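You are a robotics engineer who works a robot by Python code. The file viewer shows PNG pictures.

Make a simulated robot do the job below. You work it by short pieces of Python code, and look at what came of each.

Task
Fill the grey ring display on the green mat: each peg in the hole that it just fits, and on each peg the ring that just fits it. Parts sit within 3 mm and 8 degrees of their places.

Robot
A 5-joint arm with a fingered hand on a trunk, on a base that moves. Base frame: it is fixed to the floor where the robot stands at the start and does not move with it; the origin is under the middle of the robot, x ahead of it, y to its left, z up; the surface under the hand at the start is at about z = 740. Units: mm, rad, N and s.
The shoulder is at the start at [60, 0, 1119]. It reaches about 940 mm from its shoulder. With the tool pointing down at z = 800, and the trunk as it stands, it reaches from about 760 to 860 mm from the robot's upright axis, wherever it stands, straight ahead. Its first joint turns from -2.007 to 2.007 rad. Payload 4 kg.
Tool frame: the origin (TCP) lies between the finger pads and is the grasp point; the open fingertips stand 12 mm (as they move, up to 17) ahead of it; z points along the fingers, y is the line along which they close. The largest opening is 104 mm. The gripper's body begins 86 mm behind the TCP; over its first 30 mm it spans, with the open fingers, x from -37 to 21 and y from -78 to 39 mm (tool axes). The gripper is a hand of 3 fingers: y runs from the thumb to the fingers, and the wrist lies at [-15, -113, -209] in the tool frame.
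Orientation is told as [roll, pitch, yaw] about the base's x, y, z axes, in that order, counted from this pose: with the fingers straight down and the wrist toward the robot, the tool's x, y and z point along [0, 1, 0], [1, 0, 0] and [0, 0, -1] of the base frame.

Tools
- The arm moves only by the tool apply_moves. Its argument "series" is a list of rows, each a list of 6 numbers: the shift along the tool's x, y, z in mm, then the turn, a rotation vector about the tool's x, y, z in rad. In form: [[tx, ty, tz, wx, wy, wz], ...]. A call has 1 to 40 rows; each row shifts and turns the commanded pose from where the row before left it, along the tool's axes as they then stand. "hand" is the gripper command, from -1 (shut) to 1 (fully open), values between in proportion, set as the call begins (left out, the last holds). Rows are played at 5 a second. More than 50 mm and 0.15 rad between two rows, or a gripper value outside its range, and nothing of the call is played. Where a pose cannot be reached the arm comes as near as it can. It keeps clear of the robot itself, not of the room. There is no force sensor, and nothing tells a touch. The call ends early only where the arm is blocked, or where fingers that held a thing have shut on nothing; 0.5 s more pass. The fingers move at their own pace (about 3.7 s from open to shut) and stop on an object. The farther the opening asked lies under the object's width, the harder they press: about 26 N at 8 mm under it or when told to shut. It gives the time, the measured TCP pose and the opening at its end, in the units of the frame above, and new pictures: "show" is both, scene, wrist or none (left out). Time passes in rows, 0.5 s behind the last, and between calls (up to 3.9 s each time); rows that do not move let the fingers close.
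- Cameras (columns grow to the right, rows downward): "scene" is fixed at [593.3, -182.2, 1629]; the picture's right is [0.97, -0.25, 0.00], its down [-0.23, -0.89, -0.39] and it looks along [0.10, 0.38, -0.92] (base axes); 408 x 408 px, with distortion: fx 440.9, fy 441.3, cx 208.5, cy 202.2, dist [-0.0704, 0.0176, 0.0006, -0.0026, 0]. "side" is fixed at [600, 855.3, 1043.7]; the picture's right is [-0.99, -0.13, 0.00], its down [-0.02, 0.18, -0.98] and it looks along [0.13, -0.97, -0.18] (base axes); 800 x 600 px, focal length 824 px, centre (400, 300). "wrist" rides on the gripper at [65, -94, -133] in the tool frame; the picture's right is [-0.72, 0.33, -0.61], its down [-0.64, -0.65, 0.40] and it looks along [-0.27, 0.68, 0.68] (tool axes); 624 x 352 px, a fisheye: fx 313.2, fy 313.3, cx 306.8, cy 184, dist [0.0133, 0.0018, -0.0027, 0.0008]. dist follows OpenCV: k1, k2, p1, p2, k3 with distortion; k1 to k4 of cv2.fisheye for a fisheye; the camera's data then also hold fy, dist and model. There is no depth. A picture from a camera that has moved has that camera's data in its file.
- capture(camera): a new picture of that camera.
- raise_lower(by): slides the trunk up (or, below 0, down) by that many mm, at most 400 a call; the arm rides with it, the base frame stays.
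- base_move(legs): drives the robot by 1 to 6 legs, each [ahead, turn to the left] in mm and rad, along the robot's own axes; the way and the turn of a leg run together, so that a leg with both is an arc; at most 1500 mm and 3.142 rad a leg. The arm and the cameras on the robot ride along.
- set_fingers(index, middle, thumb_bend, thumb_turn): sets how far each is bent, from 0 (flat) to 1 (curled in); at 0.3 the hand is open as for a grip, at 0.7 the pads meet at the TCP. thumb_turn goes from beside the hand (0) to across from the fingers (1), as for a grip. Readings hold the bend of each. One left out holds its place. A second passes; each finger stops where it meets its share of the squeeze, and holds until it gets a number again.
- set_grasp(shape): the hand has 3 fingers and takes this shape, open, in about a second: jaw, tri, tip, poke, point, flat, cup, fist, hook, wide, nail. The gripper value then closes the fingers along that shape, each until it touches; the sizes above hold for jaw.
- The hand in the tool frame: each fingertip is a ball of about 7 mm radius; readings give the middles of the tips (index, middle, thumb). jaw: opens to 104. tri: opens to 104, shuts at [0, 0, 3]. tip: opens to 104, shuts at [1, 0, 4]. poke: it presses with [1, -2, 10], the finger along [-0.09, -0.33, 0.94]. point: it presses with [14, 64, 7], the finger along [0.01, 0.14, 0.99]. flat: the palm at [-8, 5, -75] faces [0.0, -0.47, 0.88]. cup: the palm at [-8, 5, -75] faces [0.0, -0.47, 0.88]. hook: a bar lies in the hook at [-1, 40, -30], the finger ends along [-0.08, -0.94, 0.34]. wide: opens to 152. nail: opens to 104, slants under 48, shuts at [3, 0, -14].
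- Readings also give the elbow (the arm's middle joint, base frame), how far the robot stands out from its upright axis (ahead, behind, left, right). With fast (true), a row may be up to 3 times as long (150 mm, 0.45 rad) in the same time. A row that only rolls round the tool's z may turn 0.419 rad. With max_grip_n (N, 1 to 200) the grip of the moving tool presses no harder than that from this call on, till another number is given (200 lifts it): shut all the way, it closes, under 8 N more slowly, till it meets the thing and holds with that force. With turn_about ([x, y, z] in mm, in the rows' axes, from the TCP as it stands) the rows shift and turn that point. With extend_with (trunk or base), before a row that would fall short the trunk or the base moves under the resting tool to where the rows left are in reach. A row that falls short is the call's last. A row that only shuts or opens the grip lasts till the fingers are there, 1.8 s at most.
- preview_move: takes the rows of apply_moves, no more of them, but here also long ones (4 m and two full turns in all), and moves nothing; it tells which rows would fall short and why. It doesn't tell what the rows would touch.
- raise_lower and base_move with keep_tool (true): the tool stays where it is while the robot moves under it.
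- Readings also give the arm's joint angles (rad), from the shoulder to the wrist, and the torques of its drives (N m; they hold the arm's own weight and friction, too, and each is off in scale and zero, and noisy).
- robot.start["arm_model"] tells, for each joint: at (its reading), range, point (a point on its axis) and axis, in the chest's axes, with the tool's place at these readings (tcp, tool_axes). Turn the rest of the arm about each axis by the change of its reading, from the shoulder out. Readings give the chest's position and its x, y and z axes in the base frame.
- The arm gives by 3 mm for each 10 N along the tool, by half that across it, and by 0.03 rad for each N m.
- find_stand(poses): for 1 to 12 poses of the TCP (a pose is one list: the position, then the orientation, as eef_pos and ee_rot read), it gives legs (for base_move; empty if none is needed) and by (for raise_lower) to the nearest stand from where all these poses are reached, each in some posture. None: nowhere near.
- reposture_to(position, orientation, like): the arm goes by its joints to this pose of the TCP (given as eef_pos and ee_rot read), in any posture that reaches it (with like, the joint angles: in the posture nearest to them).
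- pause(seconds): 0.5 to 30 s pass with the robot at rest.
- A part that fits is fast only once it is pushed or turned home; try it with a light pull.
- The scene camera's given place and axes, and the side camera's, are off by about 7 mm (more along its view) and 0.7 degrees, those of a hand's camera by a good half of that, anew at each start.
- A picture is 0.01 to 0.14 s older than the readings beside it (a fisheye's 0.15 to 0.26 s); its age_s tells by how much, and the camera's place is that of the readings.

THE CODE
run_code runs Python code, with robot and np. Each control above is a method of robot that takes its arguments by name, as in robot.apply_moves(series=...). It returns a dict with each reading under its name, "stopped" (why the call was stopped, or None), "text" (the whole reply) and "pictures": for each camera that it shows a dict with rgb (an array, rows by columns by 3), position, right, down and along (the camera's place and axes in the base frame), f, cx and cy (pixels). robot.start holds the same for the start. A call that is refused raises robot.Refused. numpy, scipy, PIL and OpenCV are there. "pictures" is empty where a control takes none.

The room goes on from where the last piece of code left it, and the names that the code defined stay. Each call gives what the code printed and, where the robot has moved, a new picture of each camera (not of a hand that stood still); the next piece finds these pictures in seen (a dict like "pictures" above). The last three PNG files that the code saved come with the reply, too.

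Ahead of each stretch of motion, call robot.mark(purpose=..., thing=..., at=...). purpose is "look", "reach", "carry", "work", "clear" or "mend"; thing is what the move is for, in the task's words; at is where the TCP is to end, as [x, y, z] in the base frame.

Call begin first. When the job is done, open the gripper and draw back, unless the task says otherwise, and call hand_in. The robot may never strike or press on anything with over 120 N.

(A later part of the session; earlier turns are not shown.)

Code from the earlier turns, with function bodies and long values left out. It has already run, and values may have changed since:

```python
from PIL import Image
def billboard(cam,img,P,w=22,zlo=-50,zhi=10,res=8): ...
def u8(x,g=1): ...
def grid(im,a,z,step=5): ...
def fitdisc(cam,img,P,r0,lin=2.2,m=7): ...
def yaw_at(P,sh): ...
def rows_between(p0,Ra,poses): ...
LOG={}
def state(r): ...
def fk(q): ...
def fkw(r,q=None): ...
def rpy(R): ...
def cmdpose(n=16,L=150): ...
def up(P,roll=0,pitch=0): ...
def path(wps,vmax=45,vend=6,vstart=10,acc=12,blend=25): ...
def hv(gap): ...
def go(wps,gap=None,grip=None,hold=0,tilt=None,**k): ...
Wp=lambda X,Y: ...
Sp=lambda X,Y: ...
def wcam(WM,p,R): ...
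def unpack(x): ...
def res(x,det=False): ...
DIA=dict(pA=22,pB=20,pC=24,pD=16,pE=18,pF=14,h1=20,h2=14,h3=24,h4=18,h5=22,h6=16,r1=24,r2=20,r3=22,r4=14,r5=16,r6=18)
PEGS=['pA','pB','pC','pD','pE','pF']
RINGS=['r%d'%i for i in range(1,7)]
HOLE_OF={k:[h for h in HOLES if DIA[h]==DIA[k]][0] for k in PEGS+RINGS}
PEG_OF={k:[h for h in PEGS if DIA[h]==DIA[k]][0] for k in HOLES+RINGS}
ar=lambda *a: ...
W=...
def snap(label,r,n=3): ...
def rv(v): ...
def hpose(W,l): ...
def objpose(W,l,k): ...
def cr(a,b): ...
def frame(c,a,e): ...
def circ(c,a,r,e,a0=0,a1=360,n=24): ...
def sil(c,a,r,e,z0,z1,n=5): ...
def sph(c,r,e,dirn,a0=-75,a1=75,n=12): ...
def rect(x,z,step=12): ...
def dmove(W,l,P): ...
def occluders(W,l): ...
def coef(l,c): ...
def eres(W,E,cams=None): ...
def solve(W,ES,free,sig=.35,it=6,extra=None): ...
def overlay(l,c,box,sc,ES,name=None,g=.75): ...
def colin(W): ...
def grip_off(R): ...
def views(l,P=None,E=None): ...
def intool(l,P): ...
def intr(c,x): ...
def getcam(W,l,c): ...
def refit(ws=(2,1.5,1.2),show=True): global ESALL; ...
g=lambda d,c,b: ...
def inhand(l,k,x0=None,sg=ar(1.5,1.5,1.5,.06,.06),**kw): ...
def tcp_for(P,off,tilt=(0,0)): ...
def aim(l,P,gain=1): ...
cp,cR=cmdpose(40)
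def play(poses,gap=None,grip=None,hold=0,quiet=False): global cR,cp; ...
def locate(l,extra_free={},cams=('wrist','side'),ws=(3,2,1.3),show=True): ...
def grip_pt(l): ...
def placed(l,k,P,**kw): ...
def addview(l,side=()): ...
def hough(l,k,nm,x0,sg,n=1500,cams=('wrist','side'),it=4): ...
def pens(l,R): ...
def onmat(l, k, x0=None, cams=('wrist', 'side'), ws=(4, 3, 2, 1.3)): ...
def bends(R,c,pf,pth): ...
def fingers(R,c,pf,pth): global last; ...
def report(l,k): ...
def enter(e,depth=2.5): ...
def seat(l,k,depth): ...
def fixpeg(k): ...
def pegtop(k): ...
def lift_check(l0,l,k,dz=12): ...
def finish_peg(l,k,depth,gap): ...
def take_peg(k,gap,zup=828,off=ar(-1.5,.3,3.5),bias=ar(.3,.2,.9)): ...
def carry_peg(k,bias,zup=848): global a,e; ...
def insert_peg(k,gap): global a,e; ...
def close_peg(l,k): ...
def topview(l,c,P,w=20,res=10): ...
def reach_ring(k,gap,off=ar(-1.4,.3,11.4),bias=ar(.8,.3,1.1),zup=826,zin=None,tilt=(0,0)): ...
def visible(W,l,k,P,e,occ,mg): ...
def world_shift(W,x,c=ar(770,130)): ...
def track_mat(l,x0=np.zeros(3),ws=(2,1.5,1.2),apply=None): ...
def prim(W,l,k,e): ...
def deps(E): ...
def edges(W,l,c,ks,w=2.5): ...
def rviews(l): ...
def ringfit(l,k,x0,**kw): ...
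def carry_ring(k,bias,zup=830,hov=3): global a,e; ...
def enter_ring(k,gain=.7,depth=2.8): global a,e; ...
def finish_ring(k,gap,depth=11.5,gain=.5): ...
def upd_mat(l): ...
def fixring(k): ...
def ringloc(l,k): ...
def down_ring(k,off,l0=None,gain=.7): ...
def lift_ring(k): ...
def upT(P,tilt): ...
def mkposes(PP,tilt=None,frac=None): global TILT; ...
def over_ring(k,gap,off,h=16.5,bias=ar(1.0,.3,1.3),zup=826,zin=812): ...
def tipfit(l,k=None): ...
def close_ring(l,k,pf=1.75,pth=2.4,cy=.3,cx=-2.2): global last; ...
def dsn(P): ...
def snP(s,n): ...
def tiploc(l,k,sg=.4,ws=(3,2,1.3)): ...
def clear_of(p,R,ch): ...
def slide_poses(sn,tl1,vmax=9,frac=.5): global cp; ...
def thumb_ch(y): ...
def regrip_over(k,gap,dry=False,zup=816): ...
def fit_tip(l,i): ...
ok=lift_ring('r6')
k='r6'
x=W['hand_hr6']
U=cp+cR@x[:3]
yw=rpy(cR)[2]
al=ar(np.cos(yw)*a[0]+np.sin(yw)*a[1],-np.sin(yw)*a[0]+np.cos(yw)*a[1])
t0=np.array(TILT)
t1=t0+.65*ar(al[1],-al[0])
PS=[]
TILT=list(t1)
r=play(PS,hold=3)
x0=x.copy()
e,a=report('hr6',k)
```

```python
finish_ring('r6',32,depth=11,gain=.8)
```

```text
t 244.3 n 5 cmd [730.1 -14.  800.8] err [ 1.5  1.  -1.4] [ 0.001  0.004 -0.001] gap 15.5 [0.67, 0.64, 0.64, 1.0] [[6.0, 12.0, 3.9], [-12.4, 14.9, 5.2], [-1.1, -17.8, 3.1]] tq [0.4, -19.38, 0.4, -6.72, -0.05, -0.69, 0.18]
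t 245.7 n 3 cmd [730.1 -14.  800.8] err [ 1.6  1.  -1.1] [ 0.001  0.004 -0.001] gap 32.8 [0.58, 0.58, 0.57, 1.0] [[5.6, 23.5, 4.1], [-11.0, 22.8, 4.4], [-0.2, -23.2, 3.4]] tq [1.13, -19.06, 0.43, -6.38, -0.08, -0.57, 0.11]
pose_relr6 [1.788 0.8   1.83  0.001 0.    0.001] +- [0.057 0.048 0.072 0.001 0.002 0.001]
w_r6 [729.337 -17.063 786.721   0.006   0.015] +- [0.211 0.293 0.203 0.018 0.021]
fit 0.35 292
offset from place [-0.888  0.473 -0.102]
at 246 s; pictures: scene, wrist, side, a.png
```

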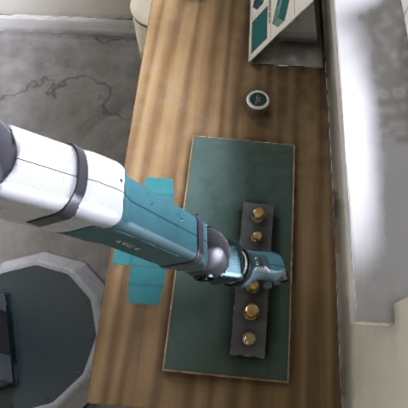

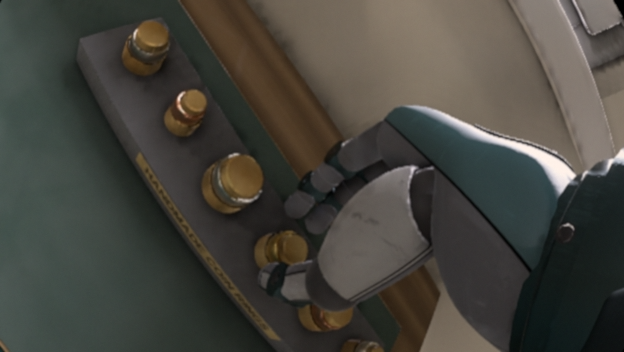

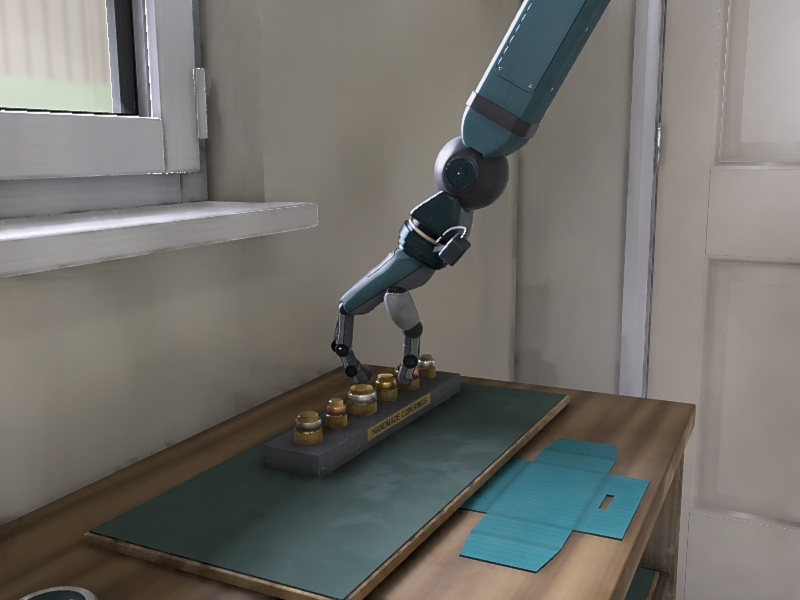

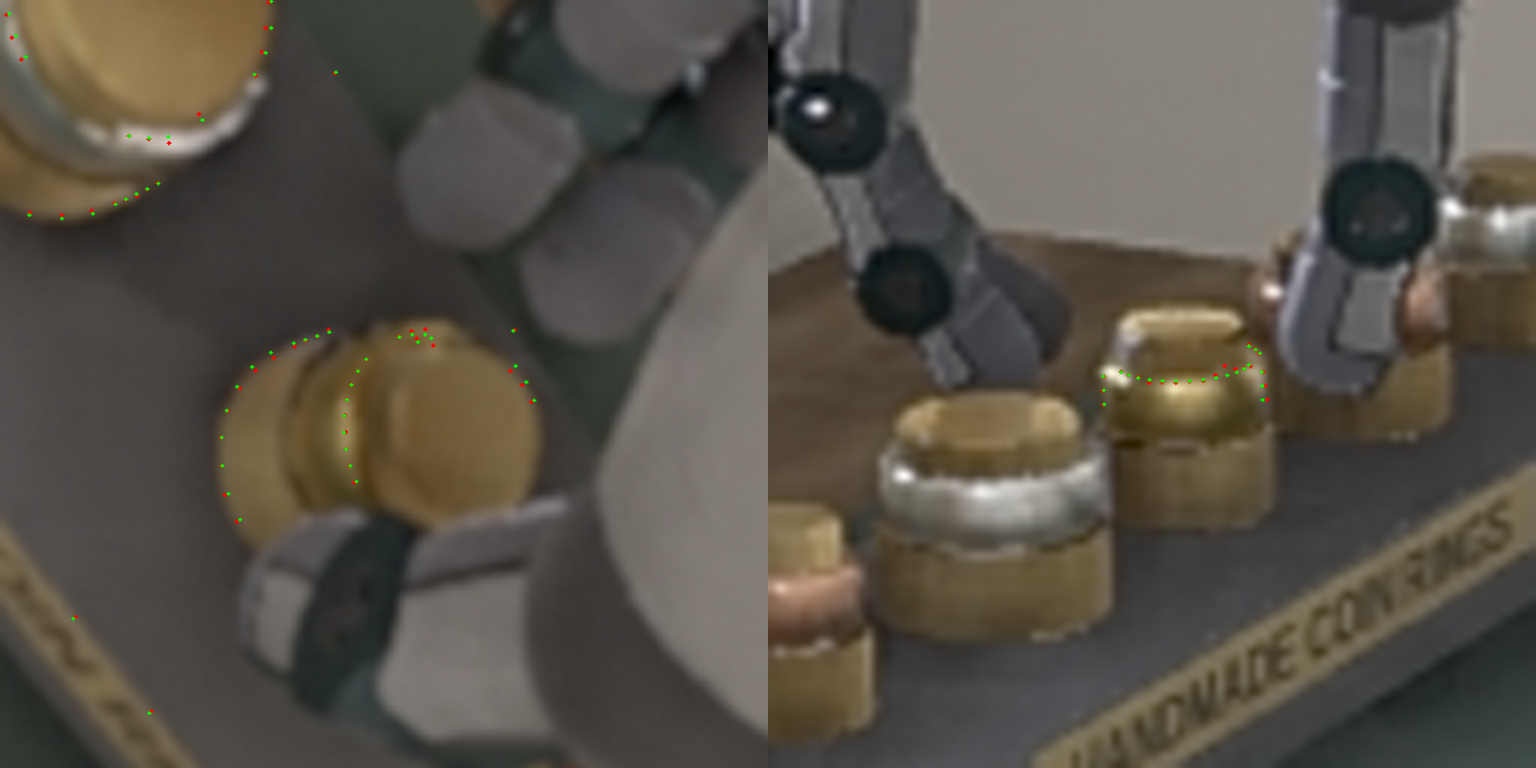

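```python
fixring('r6')
robot.mark(purpose='clear',thing='ring display',at=[625.,5.,915.])
r=go([[cp[0],cp[1],850],[625,5,915]],gap=104,tilt=[0,0],vmax=22,vstart=5,vend=5,acc=4,blend=25,hold=3)
snap('end',r)
fr={'w_'+k:(W['w_'+k].copy(),ar(1.5,1.5,1.5,.05,.05)) for k in PEGS+RINGS}
locate('end',fr,show=False)
for rk in RINGS:
    p=PEG_OF[rk]; h=HOLE_OF[p]
    print(h,DIA[h],'peg',np.round(W['w_'+p]-np.r_[W[h],760.7,0,0],2),'ring',np.round(W['w_'+rk]-np.r_[W[h],786.7,0,0],2))
Image.fromarray(overlay('end','side',(250,335,475,490),6,[])).save('a.png')
Image.fromarray(np.hstack([overlay(l,'scene',(90,0,340,408),3,[]) for l in ('start','end')])).save('b.png')
Image.fromarray(np.hstack([u8(LOG[l]['side']['avg'],.8) for l in ('start','end')])).save('c.png')
```

```text
t 248.8 n 15 cmd [625.   5. 915.] err [1.1 0.2 0. ] [-0.002  0.     0.004] gap 97.0 [0.32, 0.31, 0.33, 0.97] [[5.7, 55.7, 3.9], [-11.1, 58.0, 3.1], [0.1, -60.0, 2.4]] tq [0.97, -13.16, 0.2, -6.4, -0.09, -0.68, 0.01]
h3 24 peg [ 0.62  0.15  0.14 -0.01  0.01] ring [ 0.03  0.01  0.39 -0.    0.04]
h1 20 peg [-0.07  0.21  0.26  0.    0.01] ring [-0.24 -0.52 -0.29 -0.01  0.02]
h5 22 peg [ 0.66 -0.43 -0.06 -0.02  0.02] ring [-0.27  0.37 -0.58  0.02 -0.04]
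h2 14 peg [ 0.54 -0.61  0.12 -0.01  0.02] ring [ 0.34  1.14 -0.33 -0.04 -0.02]
h6 16 peg [-0.22 -0.78  0.04  0.02  0.03] ring [-0.46  0.21 -0.38  0.   -0.04]
h4 18 peg [ 0.29 -0.04  0.28 -0.02  0.01] ring [-0.43  0.79  0.19 -0.    0.03]
at 249 s; pictures: scene, wrist, side, a.png, b.png, c.png
```

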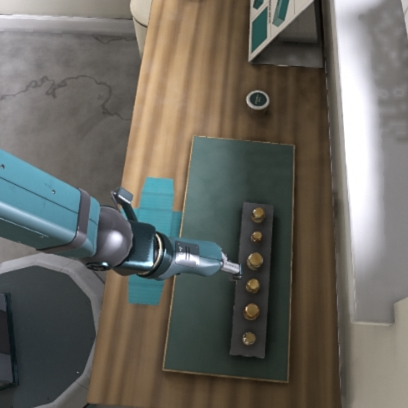

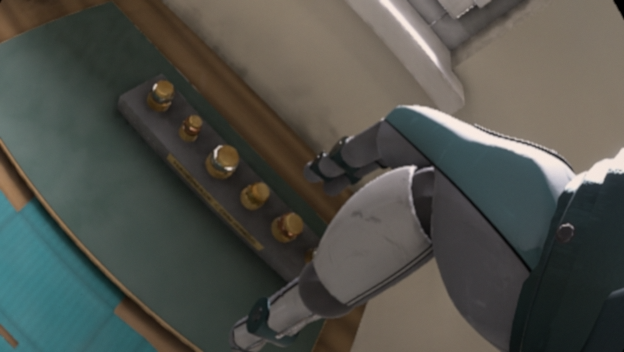

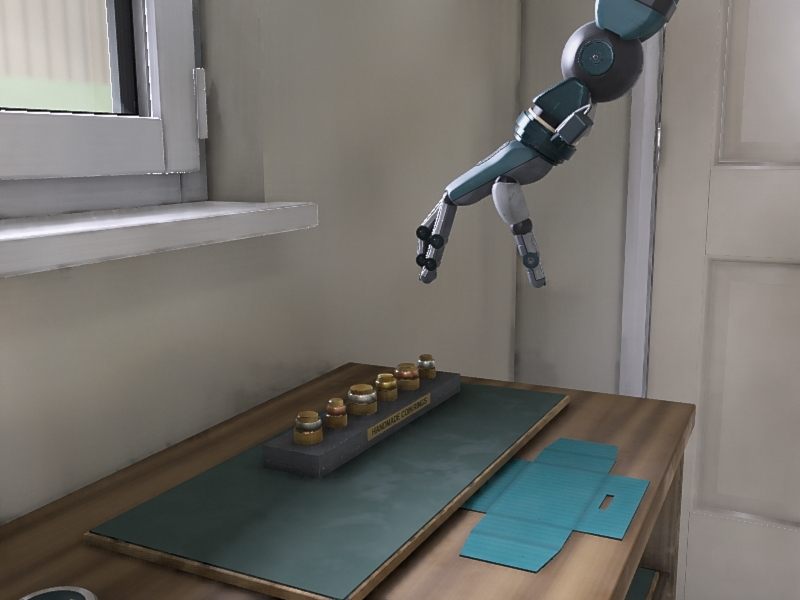

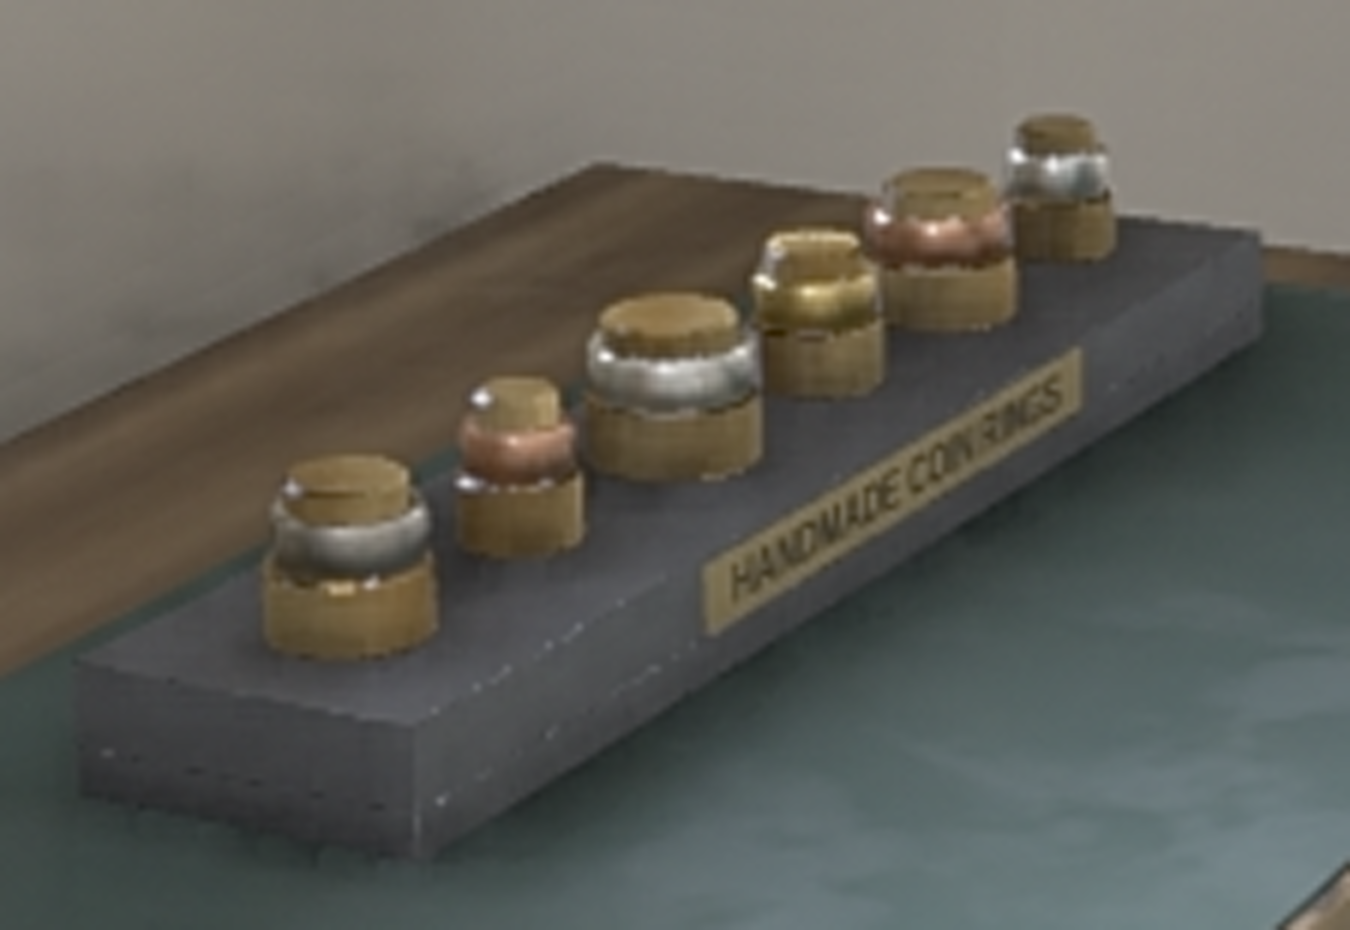

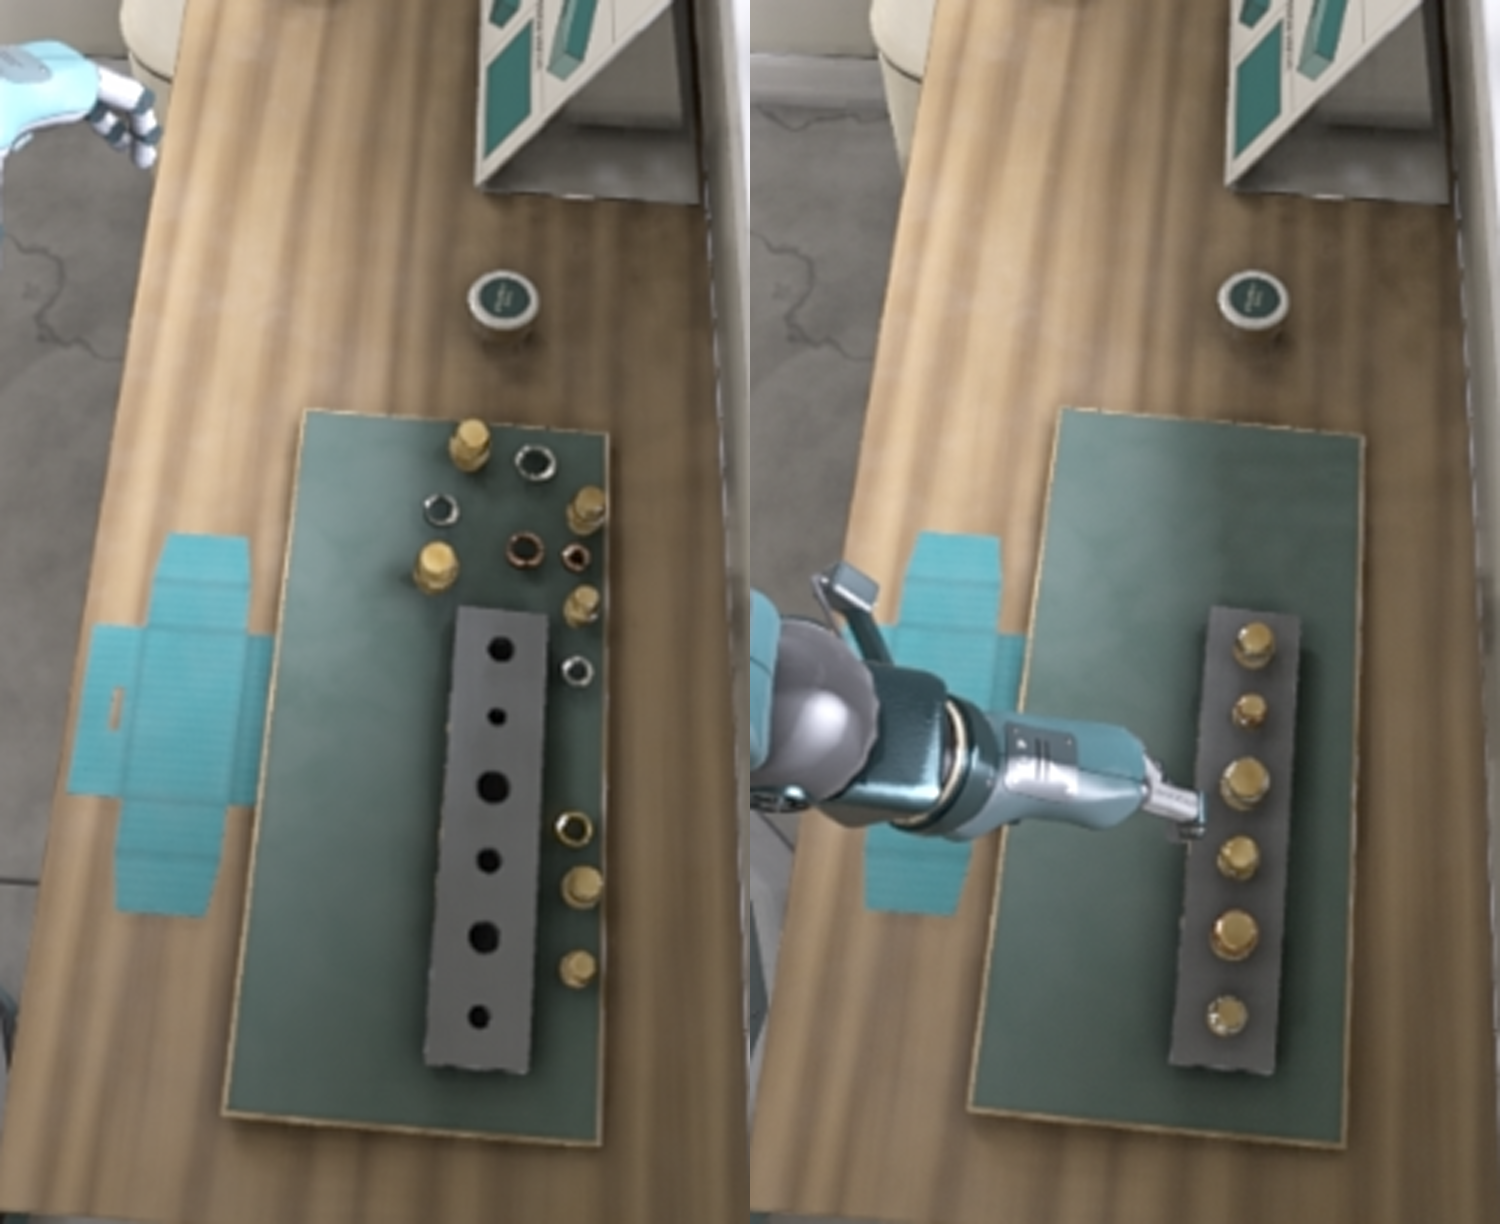

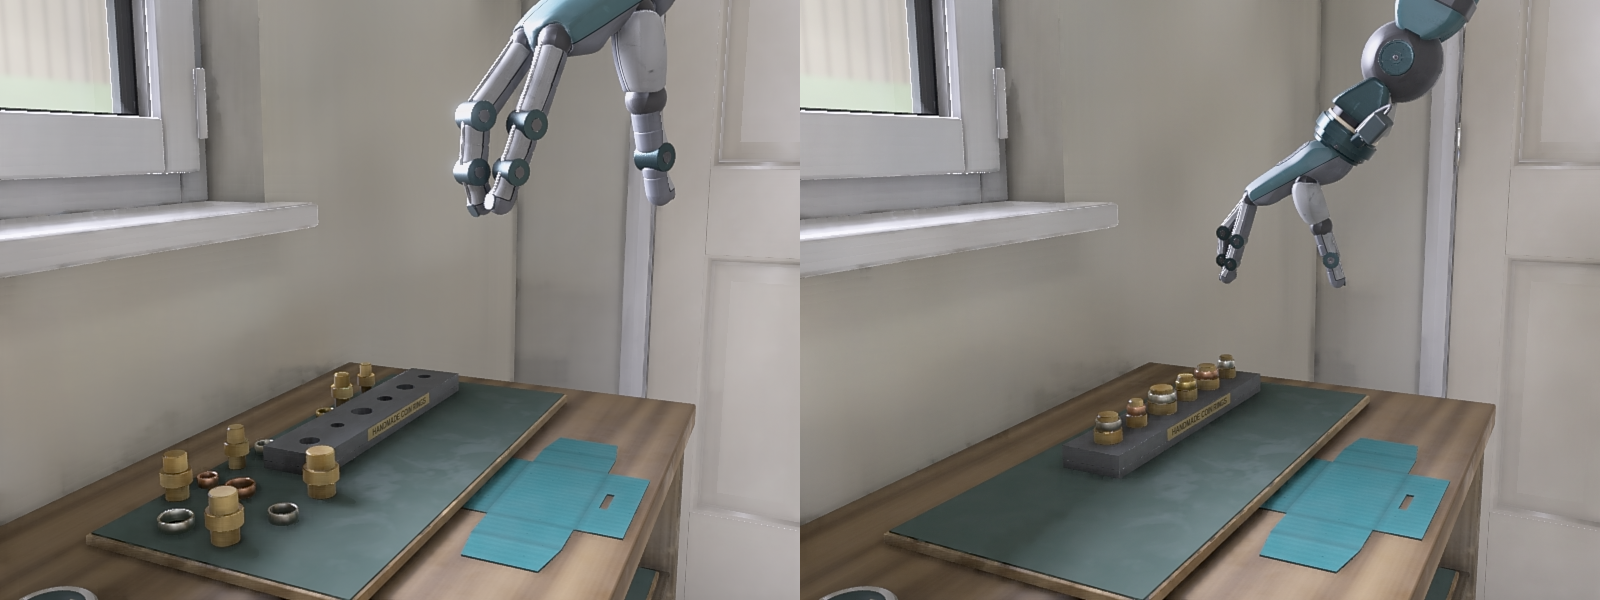

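Request:
hand_in()

```text
Handed in.
```

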